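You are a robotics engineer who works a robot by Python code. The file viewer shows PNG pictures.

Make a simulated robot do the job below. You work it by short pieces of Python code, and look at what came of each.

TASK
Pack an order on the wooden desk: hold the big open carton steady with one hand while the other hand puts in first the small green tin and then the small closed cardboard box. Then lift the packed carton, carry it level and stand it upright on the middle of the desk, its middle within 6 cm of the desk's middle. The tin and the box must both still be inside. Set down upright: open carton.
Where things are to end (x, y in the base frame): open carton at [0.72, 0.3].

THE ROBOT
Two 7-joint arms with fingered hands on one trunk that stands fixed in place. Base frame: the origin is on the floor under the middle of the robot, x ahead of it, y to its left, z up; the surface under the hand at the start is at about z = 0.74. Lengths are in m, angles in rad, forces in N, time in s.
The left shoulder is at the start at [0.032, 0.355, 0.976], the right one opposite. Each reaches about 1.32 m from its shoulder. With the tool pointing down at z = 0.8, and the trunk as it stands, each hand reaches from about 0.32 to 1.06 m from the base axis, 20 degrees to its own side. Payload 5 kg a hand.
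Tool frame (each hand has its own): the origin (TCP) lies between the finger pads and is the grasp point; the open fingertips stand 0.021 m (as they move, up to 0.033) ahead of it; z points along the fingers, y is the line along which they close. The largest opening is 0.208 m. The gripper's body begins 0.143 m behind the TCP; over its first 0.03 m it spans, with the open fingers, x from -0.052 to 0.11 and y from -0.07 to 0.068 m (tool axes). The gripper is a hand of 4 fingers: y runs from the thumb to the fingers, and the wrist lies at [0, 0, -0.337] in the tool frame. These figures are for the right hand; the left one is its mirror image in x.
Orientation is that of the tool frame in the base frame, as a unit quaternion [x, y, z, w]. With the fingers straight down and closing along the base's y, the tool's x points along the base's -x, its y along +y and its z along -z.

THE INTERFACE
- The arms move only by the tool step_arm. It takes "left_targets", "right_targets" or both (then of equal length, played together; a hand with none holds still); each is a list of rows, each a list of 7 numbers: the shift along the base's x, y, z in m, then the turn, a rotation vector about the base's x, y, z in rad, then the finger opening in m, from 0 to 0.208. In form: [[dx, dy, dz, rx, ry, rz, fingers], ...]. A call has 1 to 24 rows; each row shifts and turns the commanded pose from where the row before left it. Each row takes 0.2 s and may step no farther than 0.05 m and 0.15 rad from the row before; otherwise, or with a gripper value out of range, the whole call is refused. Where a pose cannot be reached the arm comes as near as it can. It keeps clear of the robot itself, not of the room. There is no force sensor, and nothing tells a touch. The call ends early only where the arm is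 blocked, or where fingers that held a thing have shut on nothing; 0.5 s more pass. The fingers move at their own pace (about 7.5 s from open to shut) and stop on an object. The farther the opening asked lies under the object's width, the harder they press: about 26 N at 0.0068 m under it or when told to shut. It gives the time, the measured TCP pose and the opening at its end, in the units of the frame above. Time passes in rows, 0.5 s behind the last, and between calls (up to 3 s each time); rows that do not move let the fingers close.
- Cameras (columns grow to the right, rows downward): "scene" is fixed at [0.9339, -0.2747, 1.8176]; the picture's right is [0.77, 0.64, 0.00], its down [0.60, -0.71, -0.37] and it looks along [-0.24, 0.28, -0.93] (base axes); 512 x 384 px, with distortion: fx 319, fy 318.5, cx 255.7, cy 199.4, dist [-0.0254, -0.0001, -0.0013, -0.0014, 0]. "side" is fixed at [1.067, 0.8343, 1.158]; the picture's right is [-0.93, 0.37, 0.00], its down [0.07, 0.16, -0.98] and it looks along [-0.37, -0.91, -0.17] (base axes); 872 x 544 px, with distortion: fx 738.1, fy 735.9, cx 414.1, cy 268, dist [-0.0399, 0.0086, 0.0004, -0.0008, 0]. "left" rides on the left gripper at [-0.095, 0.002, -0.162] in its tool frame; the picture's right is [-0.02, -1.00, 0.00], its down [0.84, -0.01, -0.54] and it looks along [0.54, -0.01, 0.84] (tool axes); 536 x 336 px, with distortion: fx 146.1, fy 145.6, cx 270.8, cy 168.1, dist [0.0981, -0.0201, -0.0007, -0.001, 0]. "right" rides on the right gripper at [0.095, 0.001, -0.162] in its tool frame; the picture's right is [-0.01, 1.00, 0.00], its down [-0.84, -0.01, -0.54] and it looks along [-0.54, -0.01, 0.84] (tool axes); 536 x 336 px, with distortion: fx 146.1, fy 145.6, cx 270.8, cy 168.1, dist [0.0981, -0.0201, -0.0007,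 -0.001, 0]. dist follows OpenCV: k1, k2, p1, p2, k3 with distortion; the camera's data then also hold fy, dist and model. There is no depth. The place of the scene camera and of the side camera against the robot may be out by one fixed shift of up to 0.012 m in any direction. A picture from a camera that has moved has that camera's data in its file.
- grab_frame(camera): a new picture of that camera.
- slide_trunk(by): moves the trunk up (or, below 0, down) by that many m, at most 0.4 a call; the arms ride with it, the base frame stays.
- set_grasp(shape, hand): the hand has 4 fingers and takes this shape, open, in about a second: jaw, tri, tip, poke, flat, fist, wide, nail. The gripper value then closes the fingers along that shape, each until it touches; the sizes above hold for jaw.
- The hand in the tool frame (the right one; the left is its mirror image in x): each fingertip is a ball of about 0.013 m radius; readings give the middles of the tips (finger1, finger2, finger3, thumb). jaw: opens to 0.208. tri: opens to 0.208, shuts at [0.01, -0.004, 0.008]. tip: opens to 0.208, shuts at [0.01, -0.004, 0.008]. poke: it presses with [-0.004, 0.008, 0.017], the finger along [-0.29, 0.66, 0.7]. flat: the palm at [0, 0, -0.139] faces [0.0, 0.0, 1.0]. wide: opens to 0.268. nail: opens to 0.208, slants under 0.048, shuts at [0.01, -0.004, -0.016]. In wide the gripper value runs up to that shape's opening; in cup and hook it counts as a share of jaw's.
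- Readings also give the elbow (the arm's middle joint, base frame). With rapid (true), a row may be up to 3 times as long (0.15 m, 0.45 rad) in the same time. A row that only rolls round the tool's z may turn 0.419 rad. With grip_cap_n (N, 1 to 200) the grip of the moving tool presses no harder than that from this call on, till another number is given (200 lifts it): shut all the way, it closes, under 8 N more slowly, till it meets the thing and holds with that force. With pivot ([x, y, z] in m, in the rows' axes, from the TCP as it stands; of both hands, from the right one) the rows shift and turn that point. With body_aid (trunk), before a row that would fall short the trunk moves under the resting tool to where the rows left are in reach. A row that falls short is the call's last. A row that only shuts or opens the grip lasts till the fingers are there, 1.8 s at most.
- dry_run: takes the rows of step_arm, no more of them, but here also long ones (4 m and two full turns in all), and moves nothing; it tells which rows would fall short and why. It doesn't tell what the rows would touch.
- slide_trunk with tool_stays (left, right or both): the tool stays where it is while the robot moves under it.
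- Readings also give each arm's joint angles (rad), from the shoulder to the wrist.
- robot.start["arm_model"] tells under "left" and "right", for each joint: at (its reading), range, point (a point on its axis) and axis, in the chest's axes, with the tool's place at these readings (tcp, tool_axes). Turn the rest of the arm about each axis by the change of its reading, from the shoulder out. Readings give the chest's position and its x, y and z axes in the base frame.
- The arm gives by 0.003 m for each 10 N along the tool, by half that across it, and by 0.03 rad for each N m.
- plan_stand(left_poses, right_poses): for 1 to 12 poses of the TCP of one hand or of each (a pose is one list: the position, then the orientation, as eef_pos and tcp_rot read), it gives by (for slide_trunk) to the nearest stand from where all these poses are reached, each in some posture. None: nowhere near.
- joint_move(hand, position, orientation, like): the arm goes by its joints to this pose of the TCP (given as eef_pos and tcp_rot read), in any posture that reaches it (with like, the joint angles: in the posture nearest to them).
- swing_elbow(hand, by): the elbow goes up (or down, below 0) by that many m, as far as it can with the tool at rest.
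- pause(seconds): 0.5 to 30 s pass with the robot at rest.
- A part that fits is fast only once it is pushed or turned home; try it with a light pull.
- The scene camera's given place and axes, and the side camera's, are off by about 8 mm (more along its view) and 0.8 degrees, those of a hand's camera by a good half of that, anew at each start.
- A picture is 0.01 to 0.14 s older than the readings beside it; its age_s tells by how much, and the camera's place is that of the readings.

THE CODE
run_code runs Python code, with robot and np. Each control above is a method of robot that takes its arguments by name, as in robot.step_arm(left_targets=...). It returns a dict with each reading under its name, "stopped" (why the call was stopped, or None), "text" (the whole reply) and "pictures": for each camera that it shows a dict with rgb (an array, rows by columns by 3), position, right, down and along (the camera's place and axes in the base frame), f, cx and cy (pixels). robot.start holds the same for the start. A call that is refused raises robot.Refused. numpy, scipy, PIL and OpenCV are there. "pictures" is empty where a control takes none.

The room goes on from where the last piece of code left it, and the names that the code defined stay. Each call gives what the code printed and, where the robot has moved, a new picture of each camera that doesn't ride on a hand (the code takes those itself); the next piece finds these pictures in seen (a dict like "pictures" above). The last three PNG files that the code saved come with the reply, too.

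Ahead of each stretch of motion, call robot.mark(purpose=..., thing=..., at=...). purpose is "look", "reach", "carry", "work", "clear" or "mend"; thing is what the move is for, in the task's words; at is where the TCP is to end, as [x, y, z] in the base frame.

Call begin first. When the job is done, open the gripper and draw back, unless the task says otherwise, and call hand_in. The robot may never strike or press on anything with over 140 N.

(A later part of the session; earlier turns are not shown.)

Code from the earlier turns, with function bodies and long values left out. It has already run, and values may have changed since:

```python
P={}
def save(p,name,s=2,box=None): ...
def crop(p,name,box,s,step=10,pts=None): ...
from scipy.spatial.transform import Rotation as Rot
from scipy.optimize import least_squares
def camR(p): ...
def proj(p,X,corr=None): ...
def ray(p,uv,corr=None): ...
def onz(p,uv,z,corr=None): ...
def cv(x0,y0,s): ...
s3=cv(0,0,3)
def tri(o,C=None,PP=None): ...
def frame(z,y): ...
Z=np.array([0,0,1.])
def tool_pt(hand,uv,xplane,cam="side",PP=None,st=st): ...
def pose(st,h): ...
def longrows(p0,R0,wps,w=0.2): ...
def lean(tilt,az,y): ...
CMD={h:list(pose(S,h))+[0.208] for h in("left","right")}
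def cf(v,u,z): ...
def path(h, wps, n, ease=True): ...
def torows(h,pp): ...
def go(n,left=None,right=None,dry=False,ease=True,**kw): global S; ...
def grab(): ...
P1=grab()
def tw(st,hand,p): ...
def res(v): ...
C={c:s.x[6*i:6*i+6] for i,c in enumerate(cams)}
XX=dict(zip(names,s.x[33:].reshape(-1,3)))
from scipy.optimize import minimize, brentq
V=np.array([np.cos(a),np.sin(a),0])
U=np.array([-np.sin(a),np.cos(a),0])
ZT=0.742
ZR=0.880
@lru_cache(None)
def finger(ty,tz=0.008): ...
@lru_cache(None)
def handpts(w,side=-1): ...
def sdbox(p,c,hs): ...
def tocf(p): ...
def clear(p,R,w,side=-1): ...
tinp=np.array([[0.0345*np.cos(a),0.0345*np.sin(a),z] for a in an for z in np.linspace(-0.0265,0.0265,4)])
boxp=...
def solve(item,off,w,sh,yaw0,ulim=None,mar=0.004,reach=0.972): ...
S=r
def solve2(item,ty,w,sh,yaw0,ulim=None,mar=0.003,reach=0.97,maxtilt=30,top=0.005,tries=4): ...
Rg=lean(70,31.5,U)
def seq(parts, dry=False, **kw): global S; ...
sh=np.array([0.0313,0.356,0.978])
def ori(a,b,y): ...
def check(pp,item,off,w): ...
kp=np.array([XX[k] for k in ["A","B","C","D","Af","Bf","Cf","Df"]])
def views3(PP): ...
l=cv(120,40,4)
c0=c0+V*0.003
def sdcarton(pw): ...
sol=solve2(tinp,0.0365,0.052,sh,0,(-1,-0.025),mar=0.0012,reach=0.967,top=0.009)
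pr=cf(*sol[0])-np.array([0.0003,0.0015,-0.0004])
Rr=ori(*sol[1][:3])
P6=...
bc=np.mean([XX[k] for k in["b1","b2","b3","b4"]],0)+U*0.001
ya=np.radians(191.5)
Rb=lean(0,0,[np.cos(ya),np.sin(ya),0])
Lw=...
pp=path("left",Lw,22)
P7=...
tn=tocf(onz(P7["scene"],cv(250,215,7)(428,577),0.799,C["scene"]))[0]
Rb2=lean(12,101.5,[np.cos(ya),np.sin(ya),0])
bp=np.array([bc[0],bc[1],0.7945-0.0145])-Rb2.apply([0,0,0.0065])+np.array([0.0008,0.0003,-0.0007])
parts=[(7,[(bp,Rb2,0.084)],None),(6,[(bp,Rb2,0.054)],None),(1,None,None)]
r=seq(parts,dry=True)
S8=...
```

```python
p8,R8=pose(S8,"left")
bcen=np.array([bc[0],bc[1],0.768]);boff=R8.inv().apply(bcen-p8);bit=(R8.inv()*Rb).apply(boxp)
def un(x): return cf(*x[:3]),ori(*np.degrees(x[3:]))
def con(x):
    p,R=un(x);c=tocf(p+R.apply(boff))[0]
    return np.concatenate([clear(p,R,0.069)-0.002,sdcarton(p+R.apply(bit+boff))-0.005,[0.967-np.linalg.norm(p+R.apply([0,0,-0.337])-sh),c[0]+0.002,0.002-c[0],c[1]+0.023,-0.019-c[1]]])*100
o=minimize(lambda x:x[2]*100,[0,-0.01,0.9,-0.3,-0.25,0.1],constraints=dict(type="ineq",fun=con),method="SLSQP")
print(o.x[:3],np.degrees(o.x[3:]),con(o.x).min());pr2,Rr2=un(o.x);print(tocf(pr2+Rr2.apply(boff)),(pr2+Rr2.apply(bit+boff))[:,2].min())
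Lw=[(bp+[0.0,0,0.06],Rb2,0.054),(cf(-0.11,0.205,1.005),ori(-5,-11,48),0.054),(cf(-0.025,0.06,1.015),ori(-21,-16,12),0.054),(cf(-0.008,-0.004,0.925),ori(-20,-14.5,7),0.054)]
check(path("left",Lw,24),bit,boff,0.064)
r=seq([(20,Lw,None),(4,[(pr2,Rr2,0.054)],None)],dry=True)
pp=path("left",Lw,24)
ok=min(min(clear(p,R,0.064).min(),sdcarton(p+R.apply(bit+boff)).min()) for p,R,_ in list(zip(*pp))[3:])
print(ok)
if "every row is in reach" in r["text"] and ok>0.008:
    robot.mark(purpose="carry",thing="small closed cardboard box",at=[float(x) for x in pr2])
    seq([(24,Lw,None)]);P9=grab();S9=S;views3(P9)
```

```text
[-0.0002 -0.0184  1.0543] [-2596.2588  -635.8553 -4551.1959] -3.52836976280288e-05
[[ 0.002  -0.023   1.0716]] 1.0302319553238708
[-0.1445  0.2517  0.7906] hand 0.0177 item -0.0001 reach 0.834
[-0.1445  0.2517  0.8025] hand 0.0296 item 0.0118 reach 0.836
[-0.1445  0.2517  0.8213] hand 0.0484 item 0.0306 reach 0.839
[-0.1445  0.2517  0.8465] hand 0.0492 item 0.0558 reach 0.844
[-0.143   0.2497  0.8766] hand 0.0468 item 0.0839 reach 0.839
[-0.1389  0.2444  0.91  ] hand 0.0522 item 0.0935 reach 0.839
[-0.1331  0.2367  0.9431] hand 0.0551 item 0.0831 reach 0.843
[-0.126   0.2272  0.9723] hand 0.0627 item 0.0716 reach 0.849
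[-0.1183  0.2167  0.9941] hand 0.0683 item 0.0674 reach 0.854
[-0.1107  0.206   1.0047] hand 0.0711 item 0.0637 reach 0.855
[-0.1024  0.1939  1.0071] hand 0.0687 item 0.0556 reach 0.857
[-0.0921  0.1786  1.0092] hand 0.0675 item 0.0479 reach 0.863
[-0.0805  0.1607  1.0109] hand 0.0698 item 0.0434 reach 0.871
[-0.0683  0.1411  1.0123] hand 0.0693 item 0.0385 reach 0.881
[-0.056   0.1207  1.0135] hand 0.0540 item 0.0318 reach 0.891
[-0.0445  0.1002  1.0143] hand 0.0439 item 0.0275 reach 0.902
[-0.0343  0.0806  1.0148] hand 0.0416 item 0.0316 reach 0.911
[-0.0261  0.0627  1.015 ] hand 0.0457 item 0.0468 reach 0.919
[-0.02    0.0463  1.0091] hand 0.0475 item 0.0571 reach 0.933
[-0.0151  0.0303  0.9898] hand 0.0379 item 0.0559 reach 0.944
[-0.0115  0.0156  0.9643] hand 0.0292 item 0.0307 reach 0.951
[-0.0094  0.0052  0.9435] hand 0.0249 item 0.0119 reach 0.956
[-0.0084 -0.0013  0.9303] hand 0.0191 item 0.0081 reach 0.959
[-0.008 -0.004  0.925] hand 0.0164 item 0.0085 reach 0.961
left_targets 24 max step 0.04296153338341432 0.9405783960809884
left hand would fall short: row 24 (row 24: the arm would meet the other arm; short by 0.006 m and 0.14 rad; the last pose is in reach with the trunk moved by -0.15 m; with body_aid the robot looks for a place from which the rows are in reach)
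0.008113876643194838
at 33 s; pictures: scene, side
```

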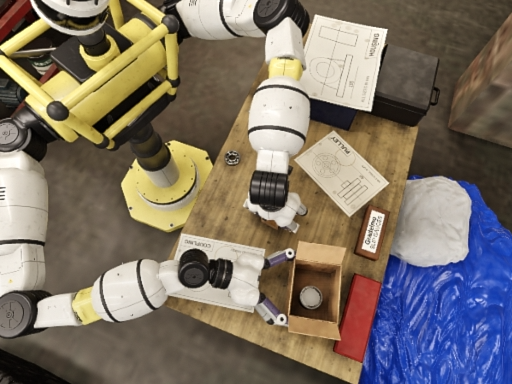

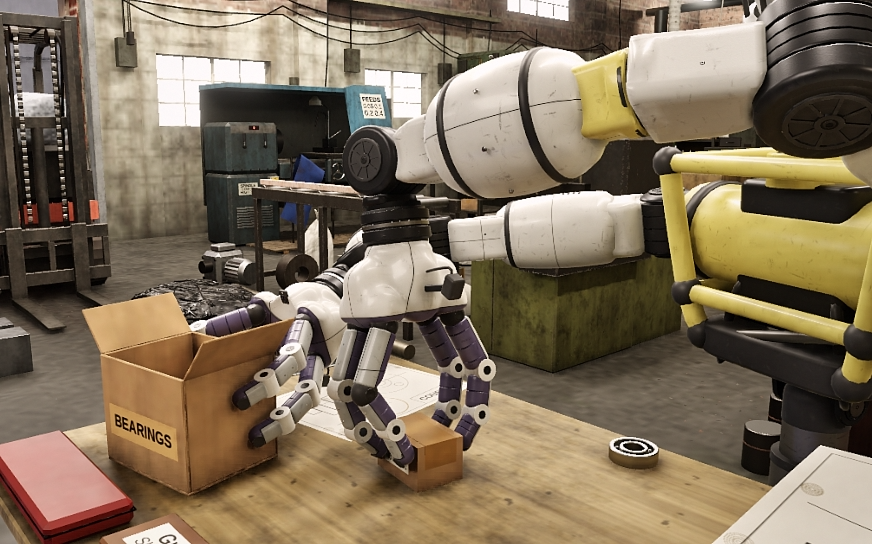

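```python
o=minimize(lambda x:x[2]*100,[-0.004,-0.013,0.888,-0.32,-0.26,0.1],constraints=dict(type="ineq",fun=con),method="SLSQP",bounds=[(-.02,.02),(-.03,.01),(.86,.92),(-.5,-.1),(-.45,0),(-.1,.25)])
print(o.x[:3],np.degrees(o.x[3:]),con(o.x).min());pr2,Rr2=un(o.x);print(tocf(pr2+Rr2.apply(boff)),(pr2+Rr2.apply(bit+boff))[:,2].min())
Lw=[(bp+[0.0,0,0.06],Rb2,0.054),(cf(-0.11,0.205,1.005),ori(-5,-11,48),0.054),(cf(-0.018,0.06,1.015),ori(-21,-17,10),0.054),(cf(-0.003,-0.004,0.922),ori(-20,-15.5,5),0.054)]
r=seq([(20,Lw,None),(4,[(pr2,Rr2,0.054)],None)],dry=True)
pp=path("left",Lw,24)
ok=min(min(clear(p,R,0.064).min(),sdcarton(p+R.apply(bit+boff)).min()) for p,R,_ in list(zip(*pp))[3:])
print(ok)
if "every row is in reach" in r["text"] and ok>0.008:
    robot.mark(purpose="carry",thing="small closed cardboard box",at=[float(x) for x in pr2])
    seq([(24,Lw,None)]);P9=grab();S9=S;views3(P9)
```

```text
[0.02 0.01 0.86] [-28.6479  -0.      14.3239] -2.0210793131072062
[[0.0164 0.0012 0.8447]] 0.7940132507884603
left_targets 24 max step 0.04387660430914916 0.1237339886598356
every row is in reach
0.014907287014252216
clock: 38.7
left_eef_pos: [0.9999, -0.0983, 0.9244]
left_tcp_rot: [-0.308, 0.926, -0.136, 0.17]
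left_gripper_width: 0.064
left_shape: jaw
left_fingertips: [[-0.0287, 0.0425, 0.0069], [0.0293, 0.0416, 0.0066], [0.0292, -0.0416, 0.0068], [-0.03, -0.0415, 0.0066]]
left_joint angles: [1.993, -0.161, -1.834, 0.593, -1.264, 1.295, -0.18]
left_elbow: [0.4965, 0.2365, 1.1502]
right_eef_pos: [0.975, -0.1115, 0.8154]
right_tcp_rot: [-0.222, 0.79, 0.156, 0.55]
right_gripper_width: 0.1674
right_shape: jaw
right_fingertips: [[0.029, 0.0911, 0.0101], [-0.0289, 0.0914, 0.0123], [-0.0281, -0.0942, 0.0115], [0.0296, -0.0942, 0.0095]]
right_joint angles: [1.445, 0.717, -1.429, 1.77, -2.543, 0.628, 2.499]
right_elbow: [0.4332, -0.6621, 0.9109]
left joints allow a turn about the tool's z of: [2.793, -3.142]
trunk travel left (down, up): [-0.354, 0.267]
chest position: [0.0112, 0.0007, 0.9763]
chest axes: [[0.9989, 0.0, -0.0461], [0.0, 1.0, 0.0001], [0.0461, -0.0001, 0.9989]]
stopped: None
left err [0.0003 0.0016 0.0024] [0.0021 0.002  0.0054]
right err [ 0.001  -0.0006 -0.0016] [-0.0005  0.0052 -0.0003]
at 39 s; pictures: scene, side, a.png, b.png, c.png
```

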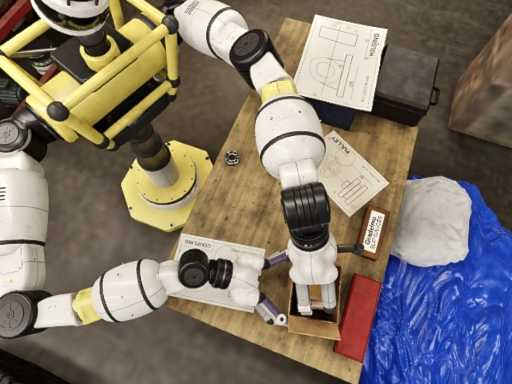

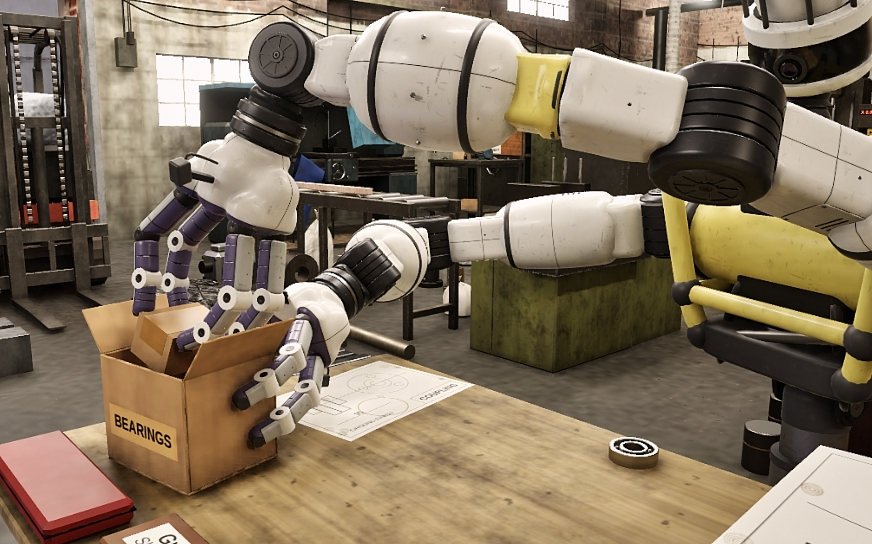

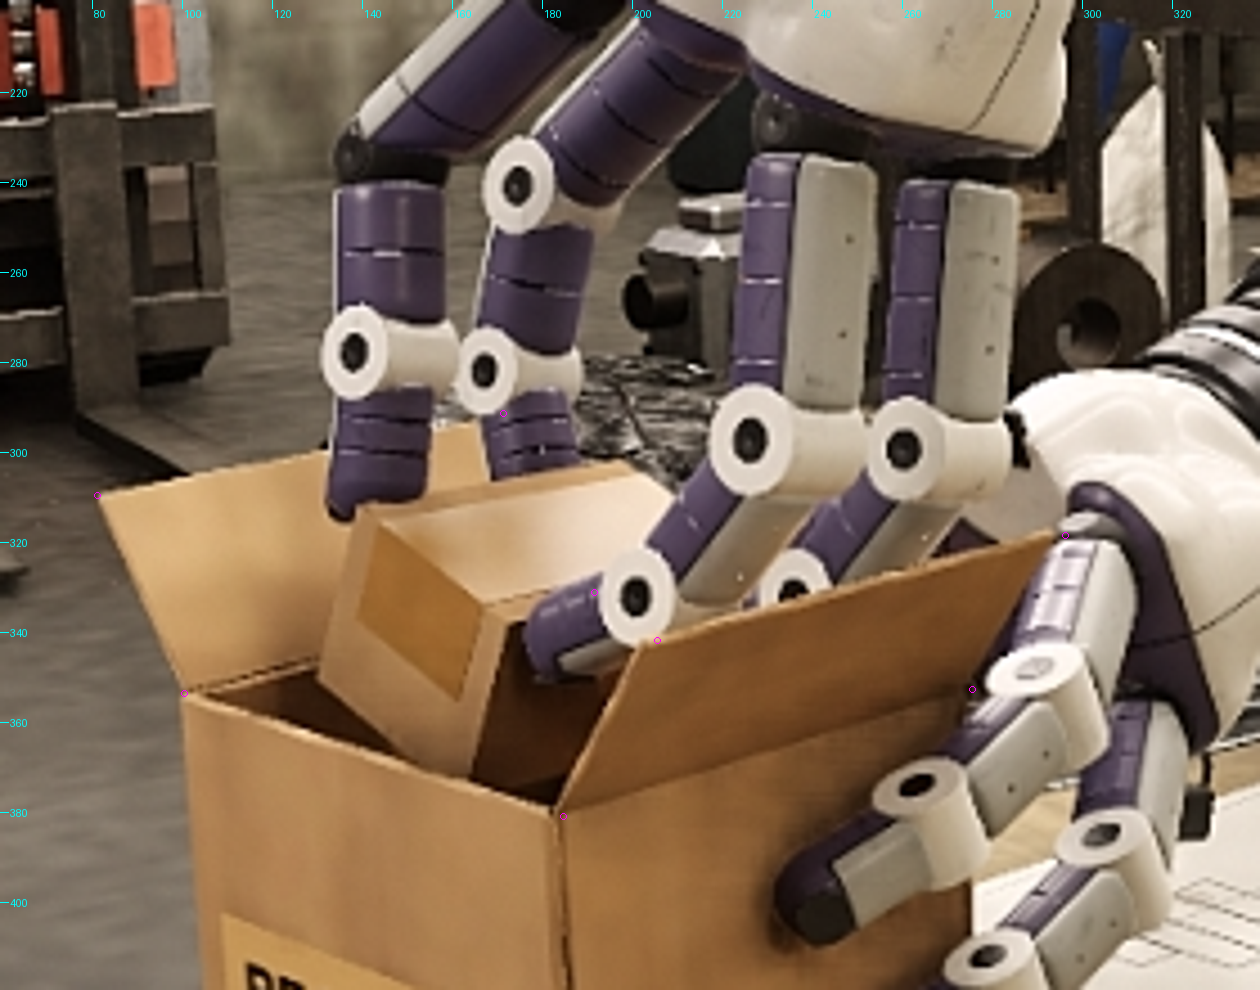

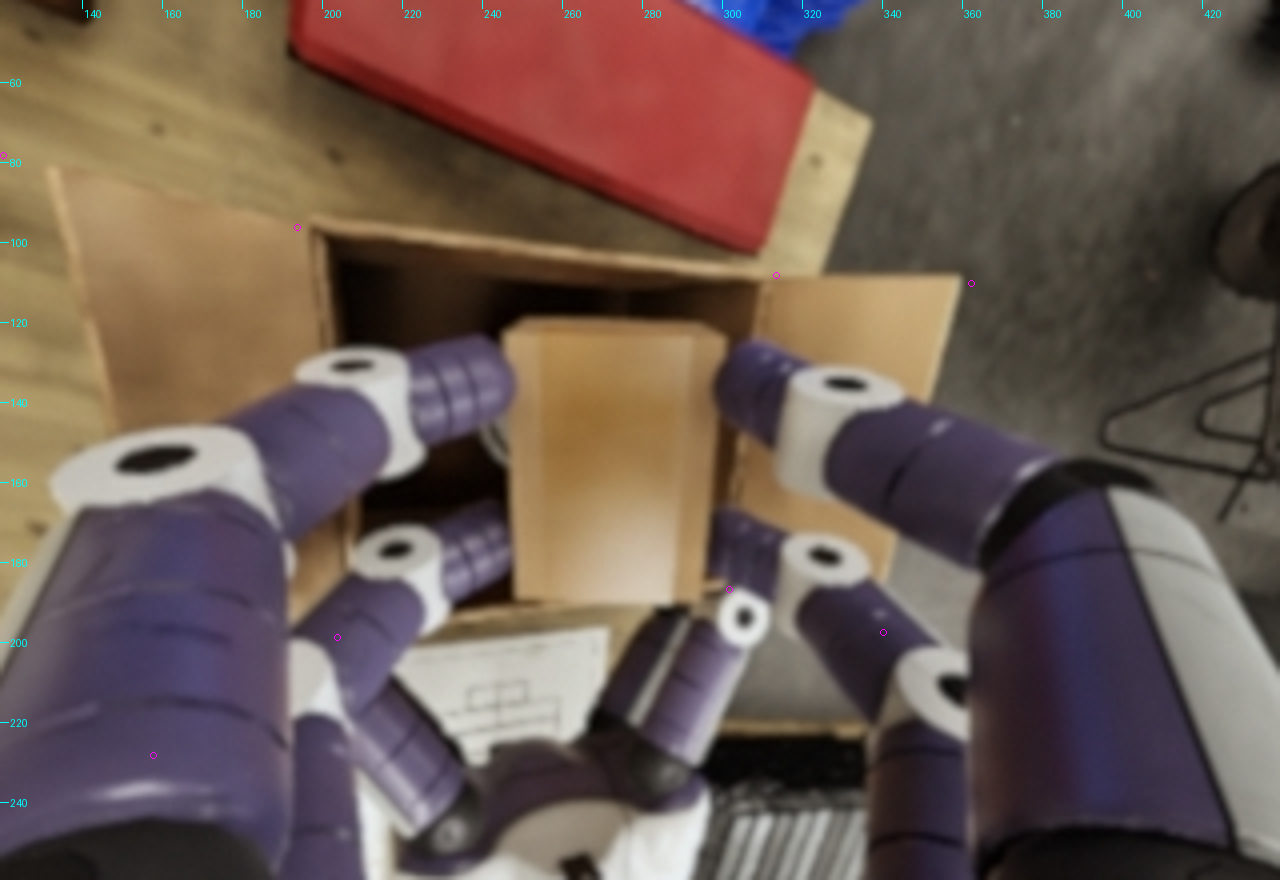

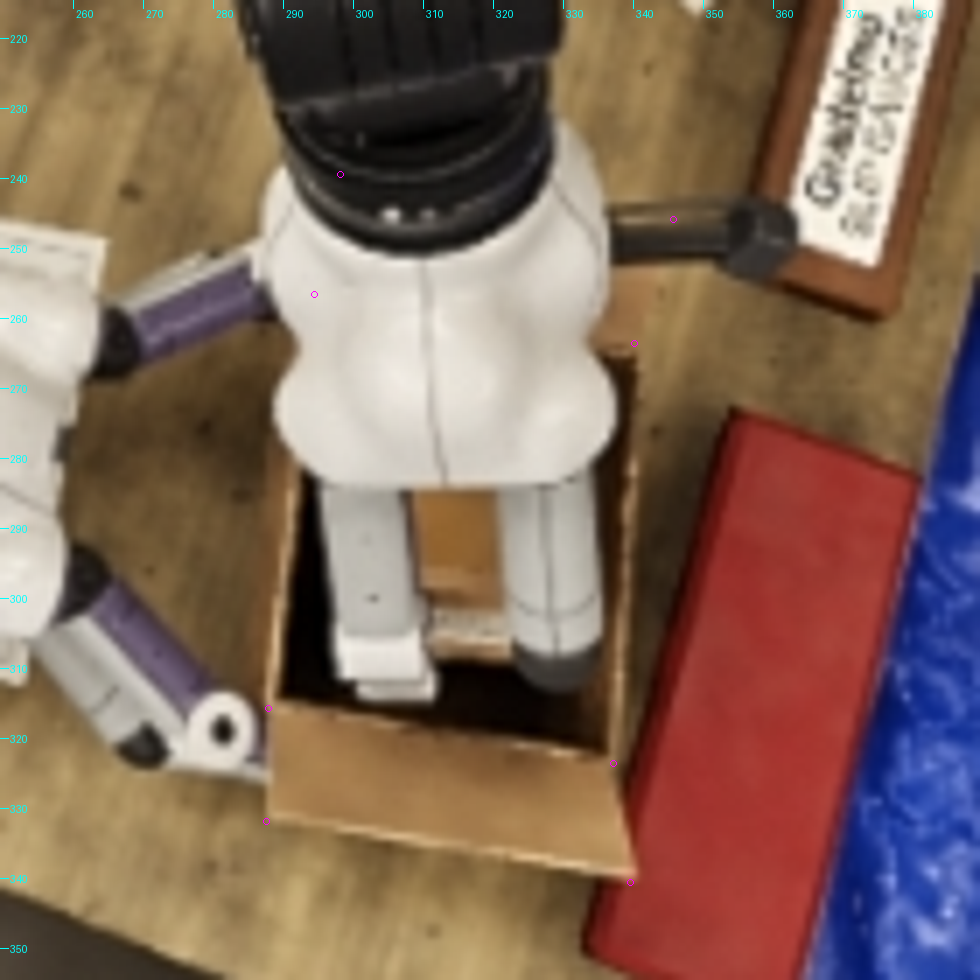

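```python
p9,R9=pose(S9,"left")
top=np.array([[-0.0457,0.0324,-0.0265],[-0.0457,-0.0324,-0.0265],[0.0457,0.0324,-0.0265],[0.0457,-0.0324,-0.0265]])
uvl=np.array([l(503,334),l(728,338),l(515,600),l(702,600)]);e=cv(60,200,4.5)
def rs(x):
    W=lambda q:p9+R9.apply(x[:3]+Rot.from_rotvec(x[3:]).apply(q))
    return np.r_[(proj(P9["left"],W(top),C["left"])-uvl).ravel(),0.4*(proj(P9["side"],W(np.vstack([top[[0,1,3]],[-0.0457,-0.0324,0.0265]])),C["side"])-np.array([e(503,622),e(358,509),e(624,460),e(318,678)])).ravel()]
o=least_squares(rs,[0,0,0.028,0,0.1,0]);print(o.x,o.cost,boff)
boff=o.x[:3];bit=Rot.from_rotvec(o.x[3:]).apply(boxp)
best=[]
for a_ in(-17,-18.5,-20,-21.5):
  for b_ in(-12,-14,-16,-18):
    for y_ in(4,6,8):
      R=ori(a_,b_,y_);d=R.apply(boff)
      for cu in(-0.02,-0.022,-0.024):
        for z in np.arange(0.878,0.905,0.001):
            p=cf(0.001-d@V,cu-d@U,z)
            if clear(p,R,0.069).min()>0.002:
                if np.linalg.norm(p+R.apply([0,0,-0.337])-sh)<0.968 and sdcarton(p+R.apply(bit+boff)).min()>0.004: best.append((z,a_,b_,y_,cu,p))
                break
best.sort(key=lambda b:b[0]);print(best[:4])
pr2=best[0][5]-np.array([0,0.0014,0.0015]);Rr2=ori(*best[0][1:4])
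check(path("left",[(pr2,Rr2,0.054)],6),bit,boff,0.062)
print("lowest edge",(best[0][5]+Rr2.apply(bit+boff))[:,2].min())
parts=[(6,[(pr2,Rr2,0.054)],None),(2,None,None),(1,[(pr2,Rr2,0.069)],None),(2,None,None)]
r=seq(parts,dry=True)
if "every row is in reach" in r["text"]:
    robot.mark(purpose="carry",thing="small closed cardboard box",at=[float(x) for x in pr2])
    seq(parts);P10=grab();S10=S;views3(P10)
```

```text
[ 0.0063  0.0016  0.0271 -0.0114  0.1654  0.0049] 1.4041827338150783 [0.0035 0.0005 0.0176]
[(np.float64(0.886), -20, -14, 8, -0.024, array([ 1.0087, -0.1075,  0.886 ])), (np.float64(0.887), -17, -18, 4, -0.02, array([ 1.0058, -0.1067,  0.887 ])), (np.float64(0.887), -18.5, -16, 4, -0.022, array([ 1.0073, -0.1073,  0.887 ])), (np.float64(0.887), -18.5, -16, 6, -0.022, array([ 1.0073, -0.1071,  0.887 ]))]
[-0.0028 -0.005   0.919 ] hand 0.0175 item 0.0143 reach 0.960
[-0.0022 -0.0074  0.9118] hand 0.0146 item 0.0132 reach 0.961
[-0.0015 -0.0102  0.9032] hand 0.0119 item 0.0134 reach 0.963
[-0.0008 -0.013   0.8947] hand 0.0091 item 0.0118 reach 0.965
[-0.0002 -0.0154  0.8875] hand 0.0045 item 0.0090 reach 0.966
[ 0.0001 -0.0164  0.8845] hand 0.0020 item 0.0078 reach 0.967
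lowest edge 0.8216112652032158
left_targets 11 max step 0.0090064062023357 0.014176652175640835
every row is in reach
clock: 41.6
left_eef_pos: [1.0062, -0.1074, 0.886]
left_tcp_rot: [-0.331, 0.92, -0.145, 0.154]
left_gripper_width: 0.0687
left_shape: jaw
left_fingertips: [[-0.0295, 0.0474, 0.0082], [0.0293, 0.0469, 0.0084], [0.0291, -0.0459, 0.008], [-0.0299, -0.0478, 0.008]]
left_joint angles: [1.939, -0.19, -1.833, 0.531, -1.262, 1.278, -0.166]
left_elbow: [0.5031, 0.2236, 1.1217]
right_eef_pos: [0.975, -0.1115, 0.8154]
right_tcp_rot: [-0.222, 0.79, 0.156, 0.55]
right_gripper_width: 0.1674
right_shape: jaw
right_fingertips: [[0.029, 0.0911, 0.0101], [-0.0289, 0.0914, 0.0123], [-0.0281, -0.0942, 0.0115], [0.0296, -0.0942, 0.0095]]
right_joint angles: [1.445, 0.717, -1.429, 1.77, -2.543, 0.628, 2.499]
right_elbow: [0.4332, -0.6621, 0.9109]
left joints allow a turn about the tool's z of: [2.793, -3.142]
trunk travel left (down, up): [-0.354, 0.267]
chest position: [0.011, 0.0008, 0.9763]
chest axes: [[0.9989, 0.0, -0.0459], [0.0, 1.0, 0.0], [0.0459, 0.0, 0.9989]]
stopped: None
left err [-0.0025  0.0015  0.0015] [-0.0004  0.0001  0.0012]
right err [ 0.001  -0.0006 -0.0016] [-0.0005  0.0052 -0.0003]
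at 42 s; pictures: scene, side, a.png, b.png, c.png
```

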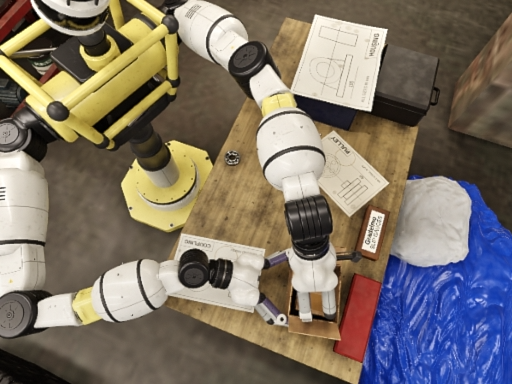

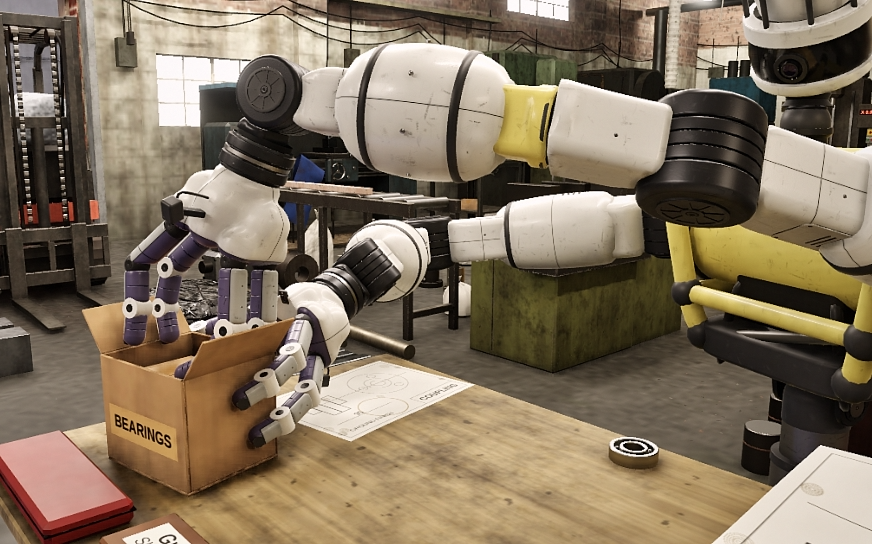

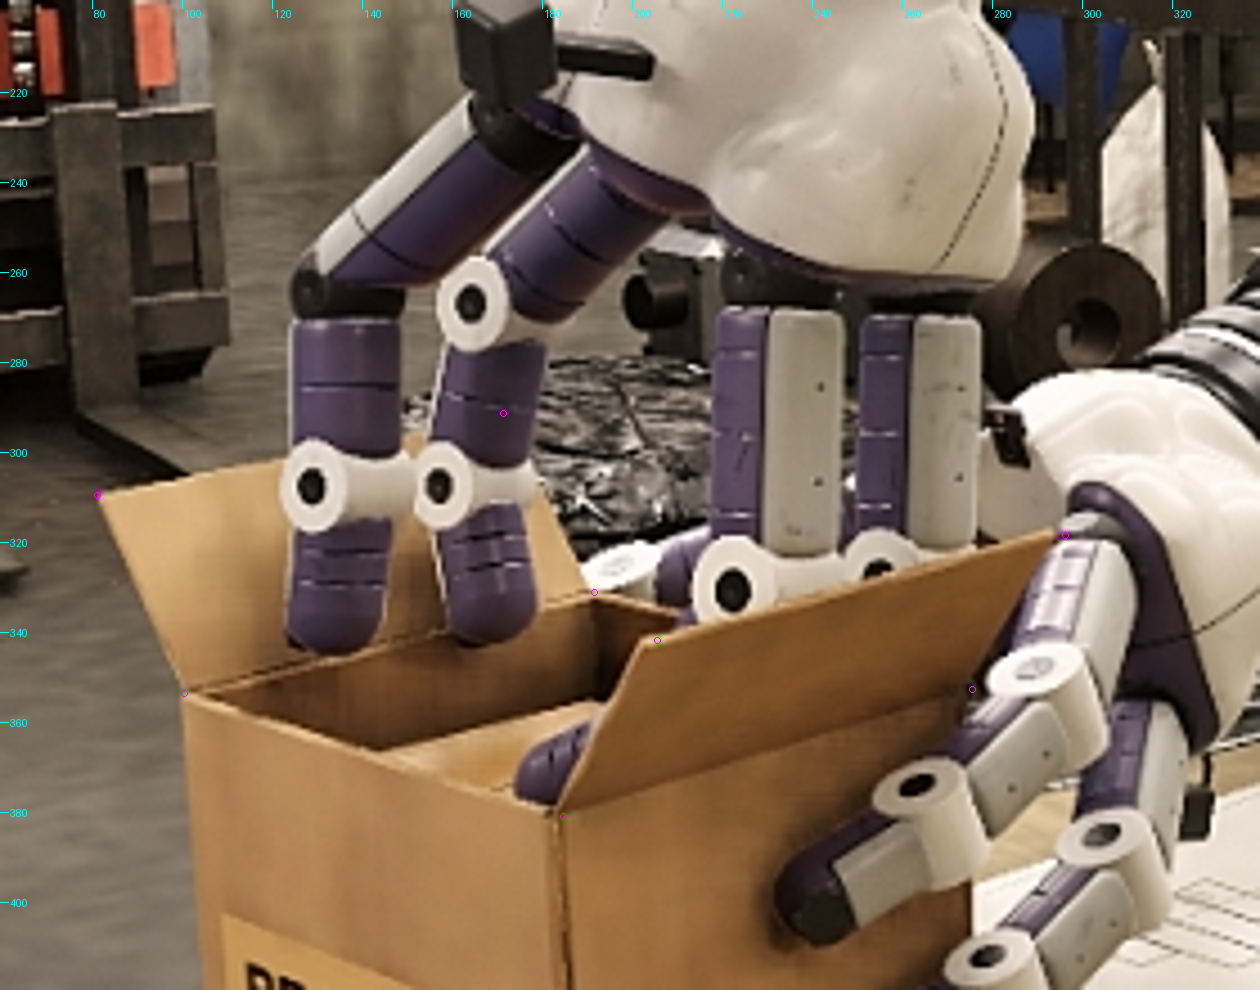

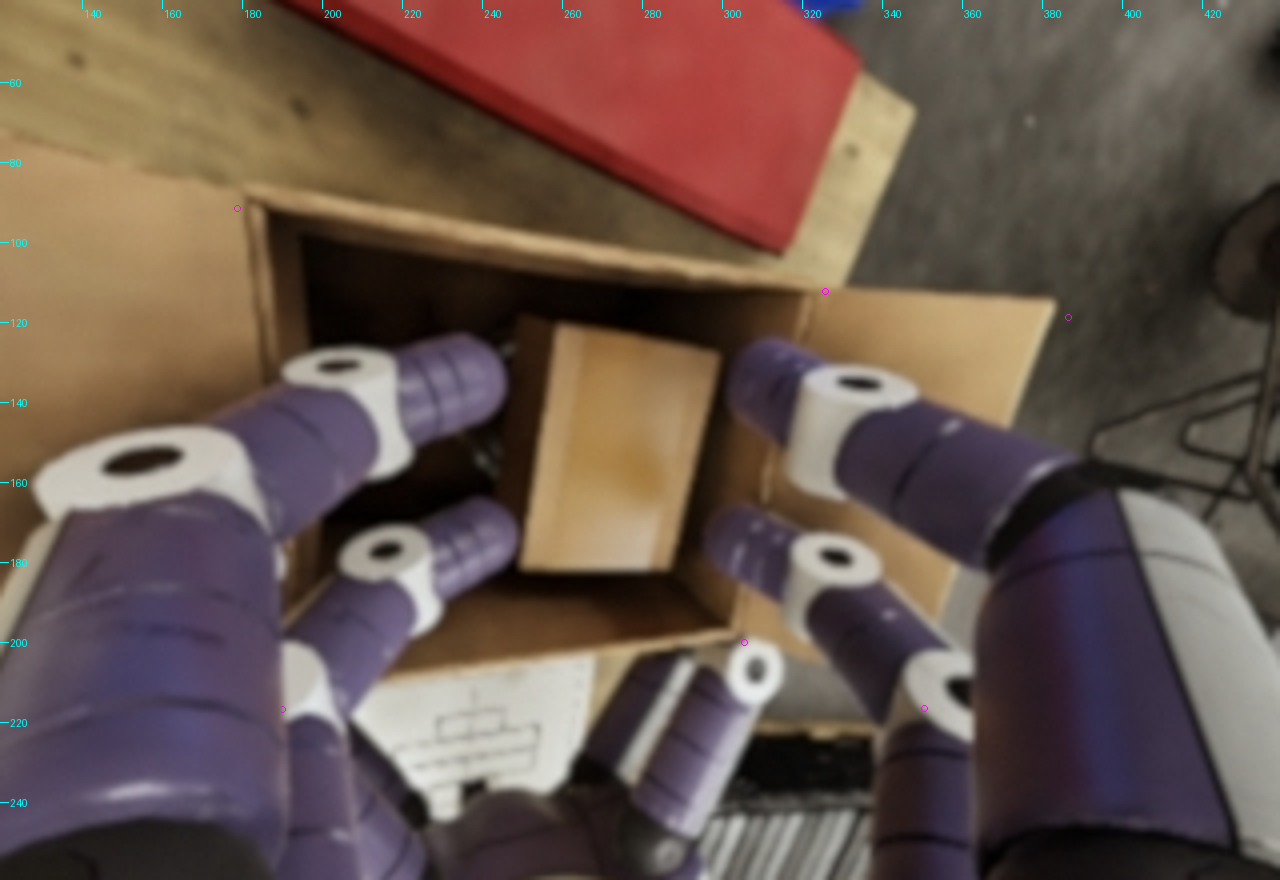

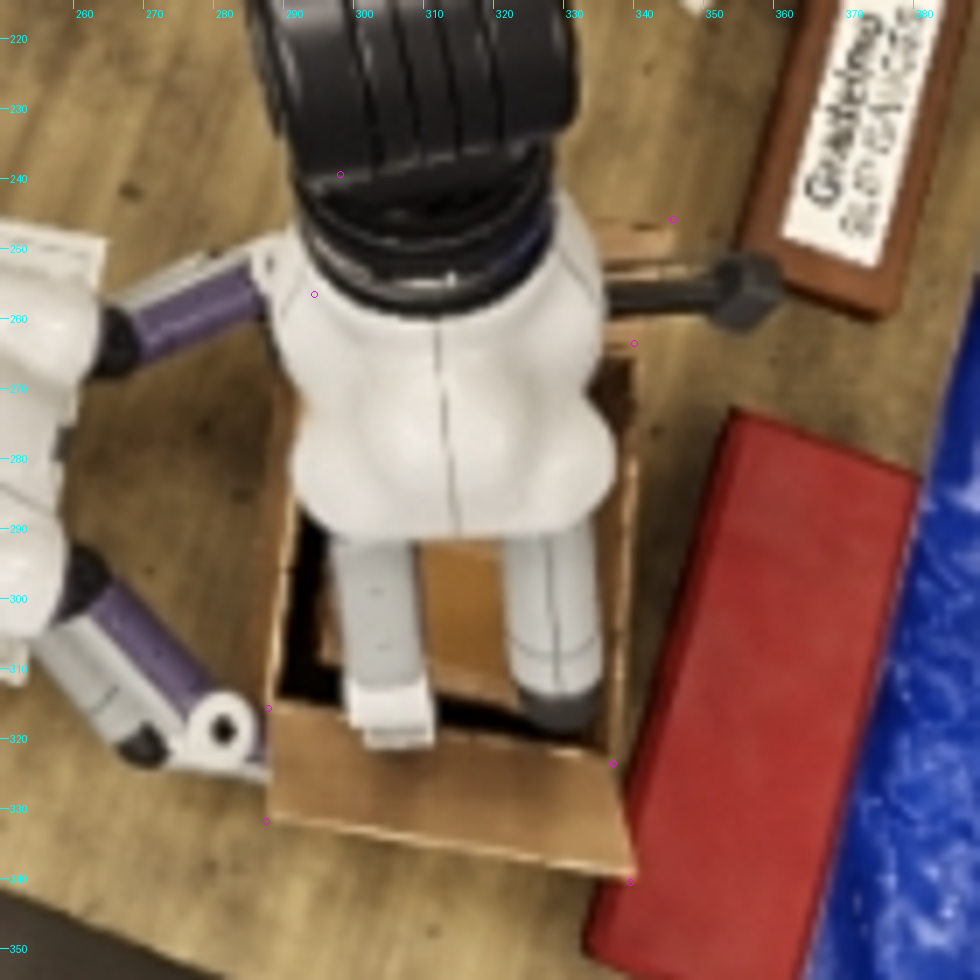

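```python
h=cv(0,0,2.5)
def tri2(lst):
    A=np.zeros((3,3));b=np.zeros(3)
    for p,c,uv in lst:
        oo,d=ray(p,uv,C[c]);M=np.eye(3)-np.outer(d,d);A+=M;b+=M@oo
    return np.linalg.solve(A,b)
h1=tri2([(P["scene"],"scene",s3(870,277)),(P1["left"],"left",h(295,279)),(P["side"],"side",(820,446))]);h2=onz(P["scene"],s3(1115,335),h1[2],C["scene"]);print(h1,h2)
ks=[onz(P["scene"],s3(*uv),0.741,C["scene"]) for uv in[(450,892),(860,53),(1075,1152),(1255,380)]];print(ks,(ks[1]+ks[2])/2)
print([tocf(onz(P10["left"],l(*uv),0.852,C["left"]))[0] for uv in[(558,323),(720,352),(670,571),(521,569)]])
Lw=[(cf(-0.008,0.002,0.945),ori(-21,-15,7),0.069),(cf(-0.04,0.08,1.04),ori(-21,-16,5),0.08),(np.array([0.60,0.45,1.18]),ori(0,0,-15),0.16)]
pp=path("left",Lw,22)
print([round(float(clear(p,R,round(w,3)).min()),3) for p,R,w in zip(*pp)])
r=seq([(22,Lw,None)],dry=True)
if "every row is in reach" in r["text"]:
    robot.mark(purpose="clear",thing="small closed cardboard box",at=[0.60,0.45,1.18])
    seq([(22,Lw,None)]);P11=grab();S11=S
    crop(P11["scene"],"c.png",(250,215,390,355),7,10,pts=proj(P11["scene"],kp,C["scene"]))
    crop(P11["left"],"b.png",(0,0,536,336),2.5,20)
```

```text
[0.514  0.4043 0.8801] [0.7883 0.5266 0.8801]
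[array([ 0.6122, -0.4363,  0.741 ]), array([0.1705, 0.8452, 0.741 ]), array([ 1.2701, -0.2091,  0.741 ]), array([0.9503, 0.7063, 0.741 ])] [0.7203 0.3181 0.741 ]
[array([ 0.0471, -0.001 ,  0.852 ]), array([ 0.0423, -0.0661,  0.852 ]), array([-0.05  , -0.0598,  0.852 ]), array([-0.0439,  0.0064,  0.852 ])]
[0.006, 0.013, 0.024, 0.03, 0.043, 0.058, 0.081, 0.113, 0.147, 0.163, 0.184, 0.21, 0.238, 0.268, 0.3, 0.333, 0.369, 0.403, 0.408, 0.411, 0.412, 0.413]
left_targets 22 max step 0.05037629612767258 0.04110577539366931
every row is in reach
Traceback (most recent call last):
  File "code25", line 17, in <module>
    seq([(22,Lw,None)]);P11=grab();S11=S
    ~~~^^^^^^^^^^^^^^^^
  File "code15", line 19, in seq
    try: r=robot.step_arm(**a,**kw)
           ~~~~~~~~~~~~~~^^^^^^^^^^
Refused: row 18 steps farther than a row can; nothing moved
at 42 s; pictures: scene, side
```

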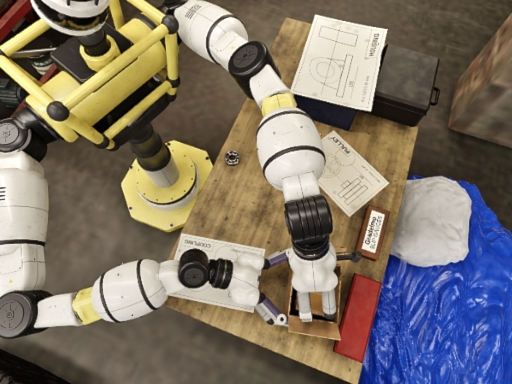

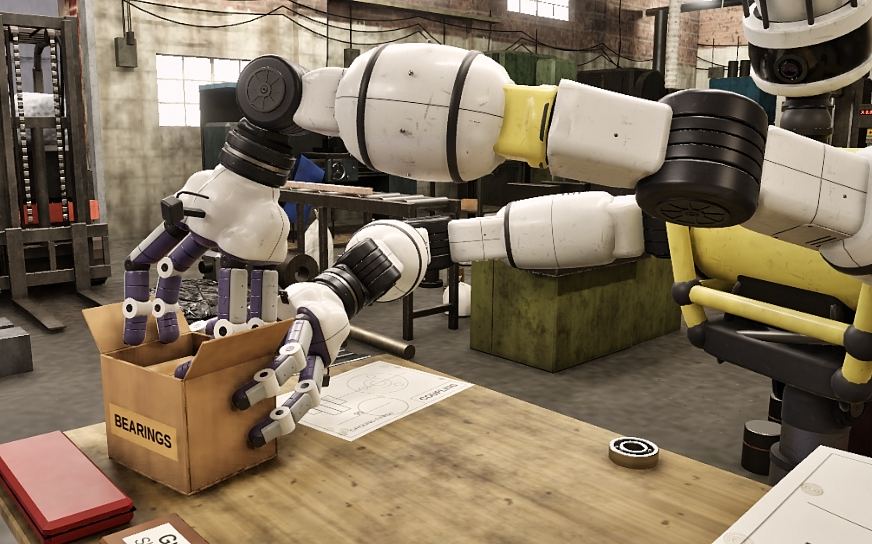

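```python
robot.mark(purpose="clear",thing="small closed cardboard box",at=[0.60,0.45,1.18])
seq([(24,Lw,None)]);P11=grab();S11=S
crop(P11["scene"],"c.png",(250,215,390,355),7,10,pts=proj(P11["scene"],kp,C["scene"]))
crop(P11["right"],"b.png",(0,0,536,336),2.5,20)
g0=CMD["right"][0].copy();rel=g0-c0
def goal(yaw,dz=0,xy=(0.72,0.303)):
    Q=Rot.from_rotvec(Z*np.radians(yaw));return np.array([xy[0],xy[1],dz])+Q.apply(rel),Q*Rg
for yaw in(-10,0,10,20):
    p,R=goal(yaw,0.05);p2,_=goal(yaw);zz=R.apply([0,0,1]);back=p2-zz*0.09
    r=robot.dry_run(right_targets=longrows(g0,Rg,[(g0+Z*0.05,Rg),(p,R),(p2,R),(back,R),(back+[0.02,-0.12,0.1],R)],0.15));print(yaw,r["text"].split("\n")[0])
```

```text
clock: 46.9
left_eef_pos: [0.6019, 0.4524, 1.1805]
left_tcp_rot: [-0.148, 0.989, -0.003, -0.001]
left_gripper_width: 0.1581
left_shape: jaw
left_fingertips: [[-0.0288, 0.0923, 0.0081], [0.0287, 0.0918, 0.0093], [0.0288, -0.0918, 0.008], [-0.0299, -0.0922, 0.0087]]
left_joint angles: [2.62, 0.768, -1.96, 1.417, -0.916, 2.007, -0.616]
left_elbow: [0.2542, 0.6853, 1.2968]
right_eef_pos: [0.9748, -0.1115, 0.8156]
right_tcp_rot: [-0.223, 0.789, 0.156, 0.55]
right_gripper_width: 0.1675
right_shape: jaw
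right_fingertips: [[0.029, 0.0911, 0.0101], [-0.0289, 0.0914, 0.0123], [-0.0281, -0.0942, 0.0115], [0.0303, -0.0944, 0.0099]]
right_joint angles: [1.447, 0.717, -1.429, 1.77, -2.539, 0.628, 2.496]
right_elbow: [0.4332, -0.6621, 0.9109]
left joints allow a turn about the tool's z of: [2.269, -3.84]
trunk travel left (down, up): [-0.354, 0.267]
chest position: [0.0111, 0.0008, 0.9762]
chest axes: [[0.9989, -0.0001, -0.0462], [0.0001, 1.0, 0.0], [0.0462, 0.0, 0.9989]]
stopped: None
left err [0.0019 0.0024 0.0005] [-0.0062  0.0011  0.0091]
right err [ 0.0008 -0.0006 -0.0014] [-0.0013  0.0038  0.0017]
-10 right hand would fall short: row 3, 4 (row 3: joint 5, 7 at its end (1 is at the shoulder); short by 0.032 m and 0.035 rad; another posture of the arm reaches the last pose; with body_aid the robot looks for a place from which the rows are in reach)
0 every row is in reach
10 every row is in reach
20 every row is in reach
at 47 s; pictures: scene, side, c.png, b.png
```

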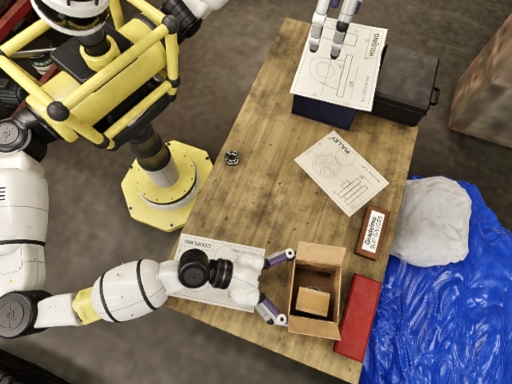

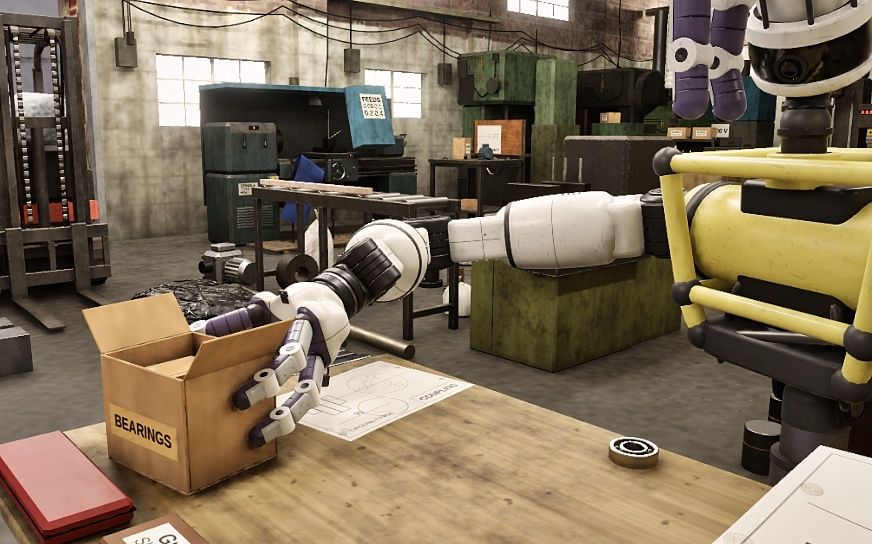

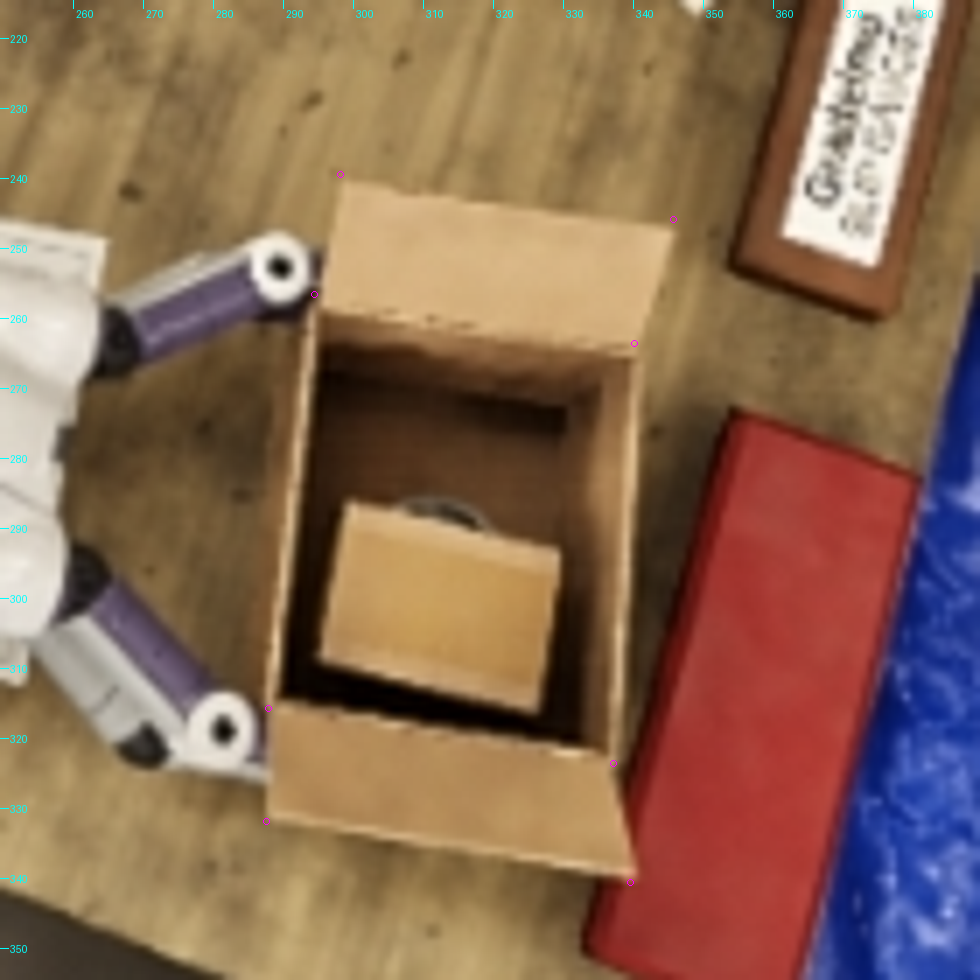

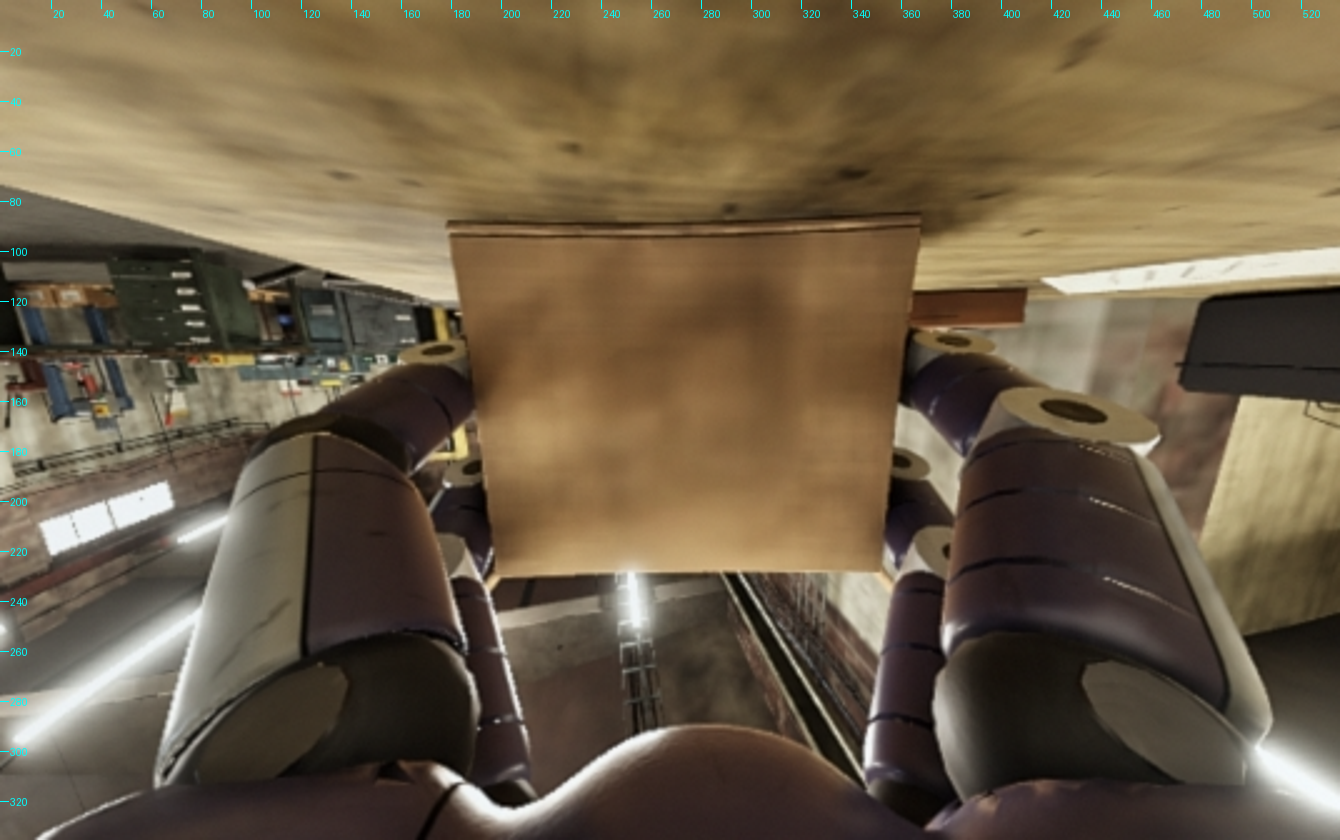

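```python
pg,Rgo=goal(15)
robot.mark(purpose="carry",thing="packed open carton",at=[float(x) for x in pg])
seq([(6,None,[(g0+Z*0.055,Rg,0.158)])]);P12=grab();S12=S
crop(P12["side"],"a.png",(60,230,380,510),4,20,pts=proj(P12["side"],kp+Z*0.055,C["side"]))
crop(P12["right"],"b.png",(0,0,536,336),2.5,20)
```

```text
clock: 48.5
left_eef_pos: [0.6016, 0.452, 1.1802]
left_tcp_rot: [-0.148, 0.989, -0.001, 0.0]
left_gripper_width: 0.1581
left_shape: jaw
left_fingertips: [[-0.0288, 0.0923, 0.0081], [0.0287, 0.0918, 0.0093], [0.0288, -0.0918, 0.008], [-0.0299, -0.0922, 0.0087]]
left_joint angles: [2.62, 0.768, -1.96, 1.421, -0.918, 2.009, -0.614]
left_elbow: [0.2534, 0.6865, 1.2994]
right_eef_pos: [0.975, -0.1096, 0.8696]
right_tcp_rot: [-0.223, 0.79, 0.155, 0.55]
right_gripper_width: 0.1674
right_shape: jaw
right_fingertips: [[0.029, 0.0911, 0.0101], [-0.0289, 0.0914, 0.0123], [-0.0281, -0.0942, 0.0115], [0.0303, -0.0944, 0.0099]]
right_joint angles: [1.538, 0.717, -1.445, 1.773, -2.443, 0.66, 2.47]
right_elbow: [0.4396, -0.6627, 0.9473]
right joints allow a turn about the tool's z of: [1.92, -6.283]
trunk travel left (down, up): [-0.354, 0.267]
chest position: [0.0117, -0.0001, 0.9777]
chest axes: [[0.9989, 0.0, -0.0462], [0.0, 1.0, 0.0002], [0.0462, -0.0002, 0.9989]]
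stopped: None
left err [0.0016 0.002  0.0002] [-0.002  -0.0003  0.0091]
right err [ 0.001   0.0013 -0.0024] [-0.0032  0.0045  0.0002]
at 48 s; pictures: scene, side, a.png, b.png
```

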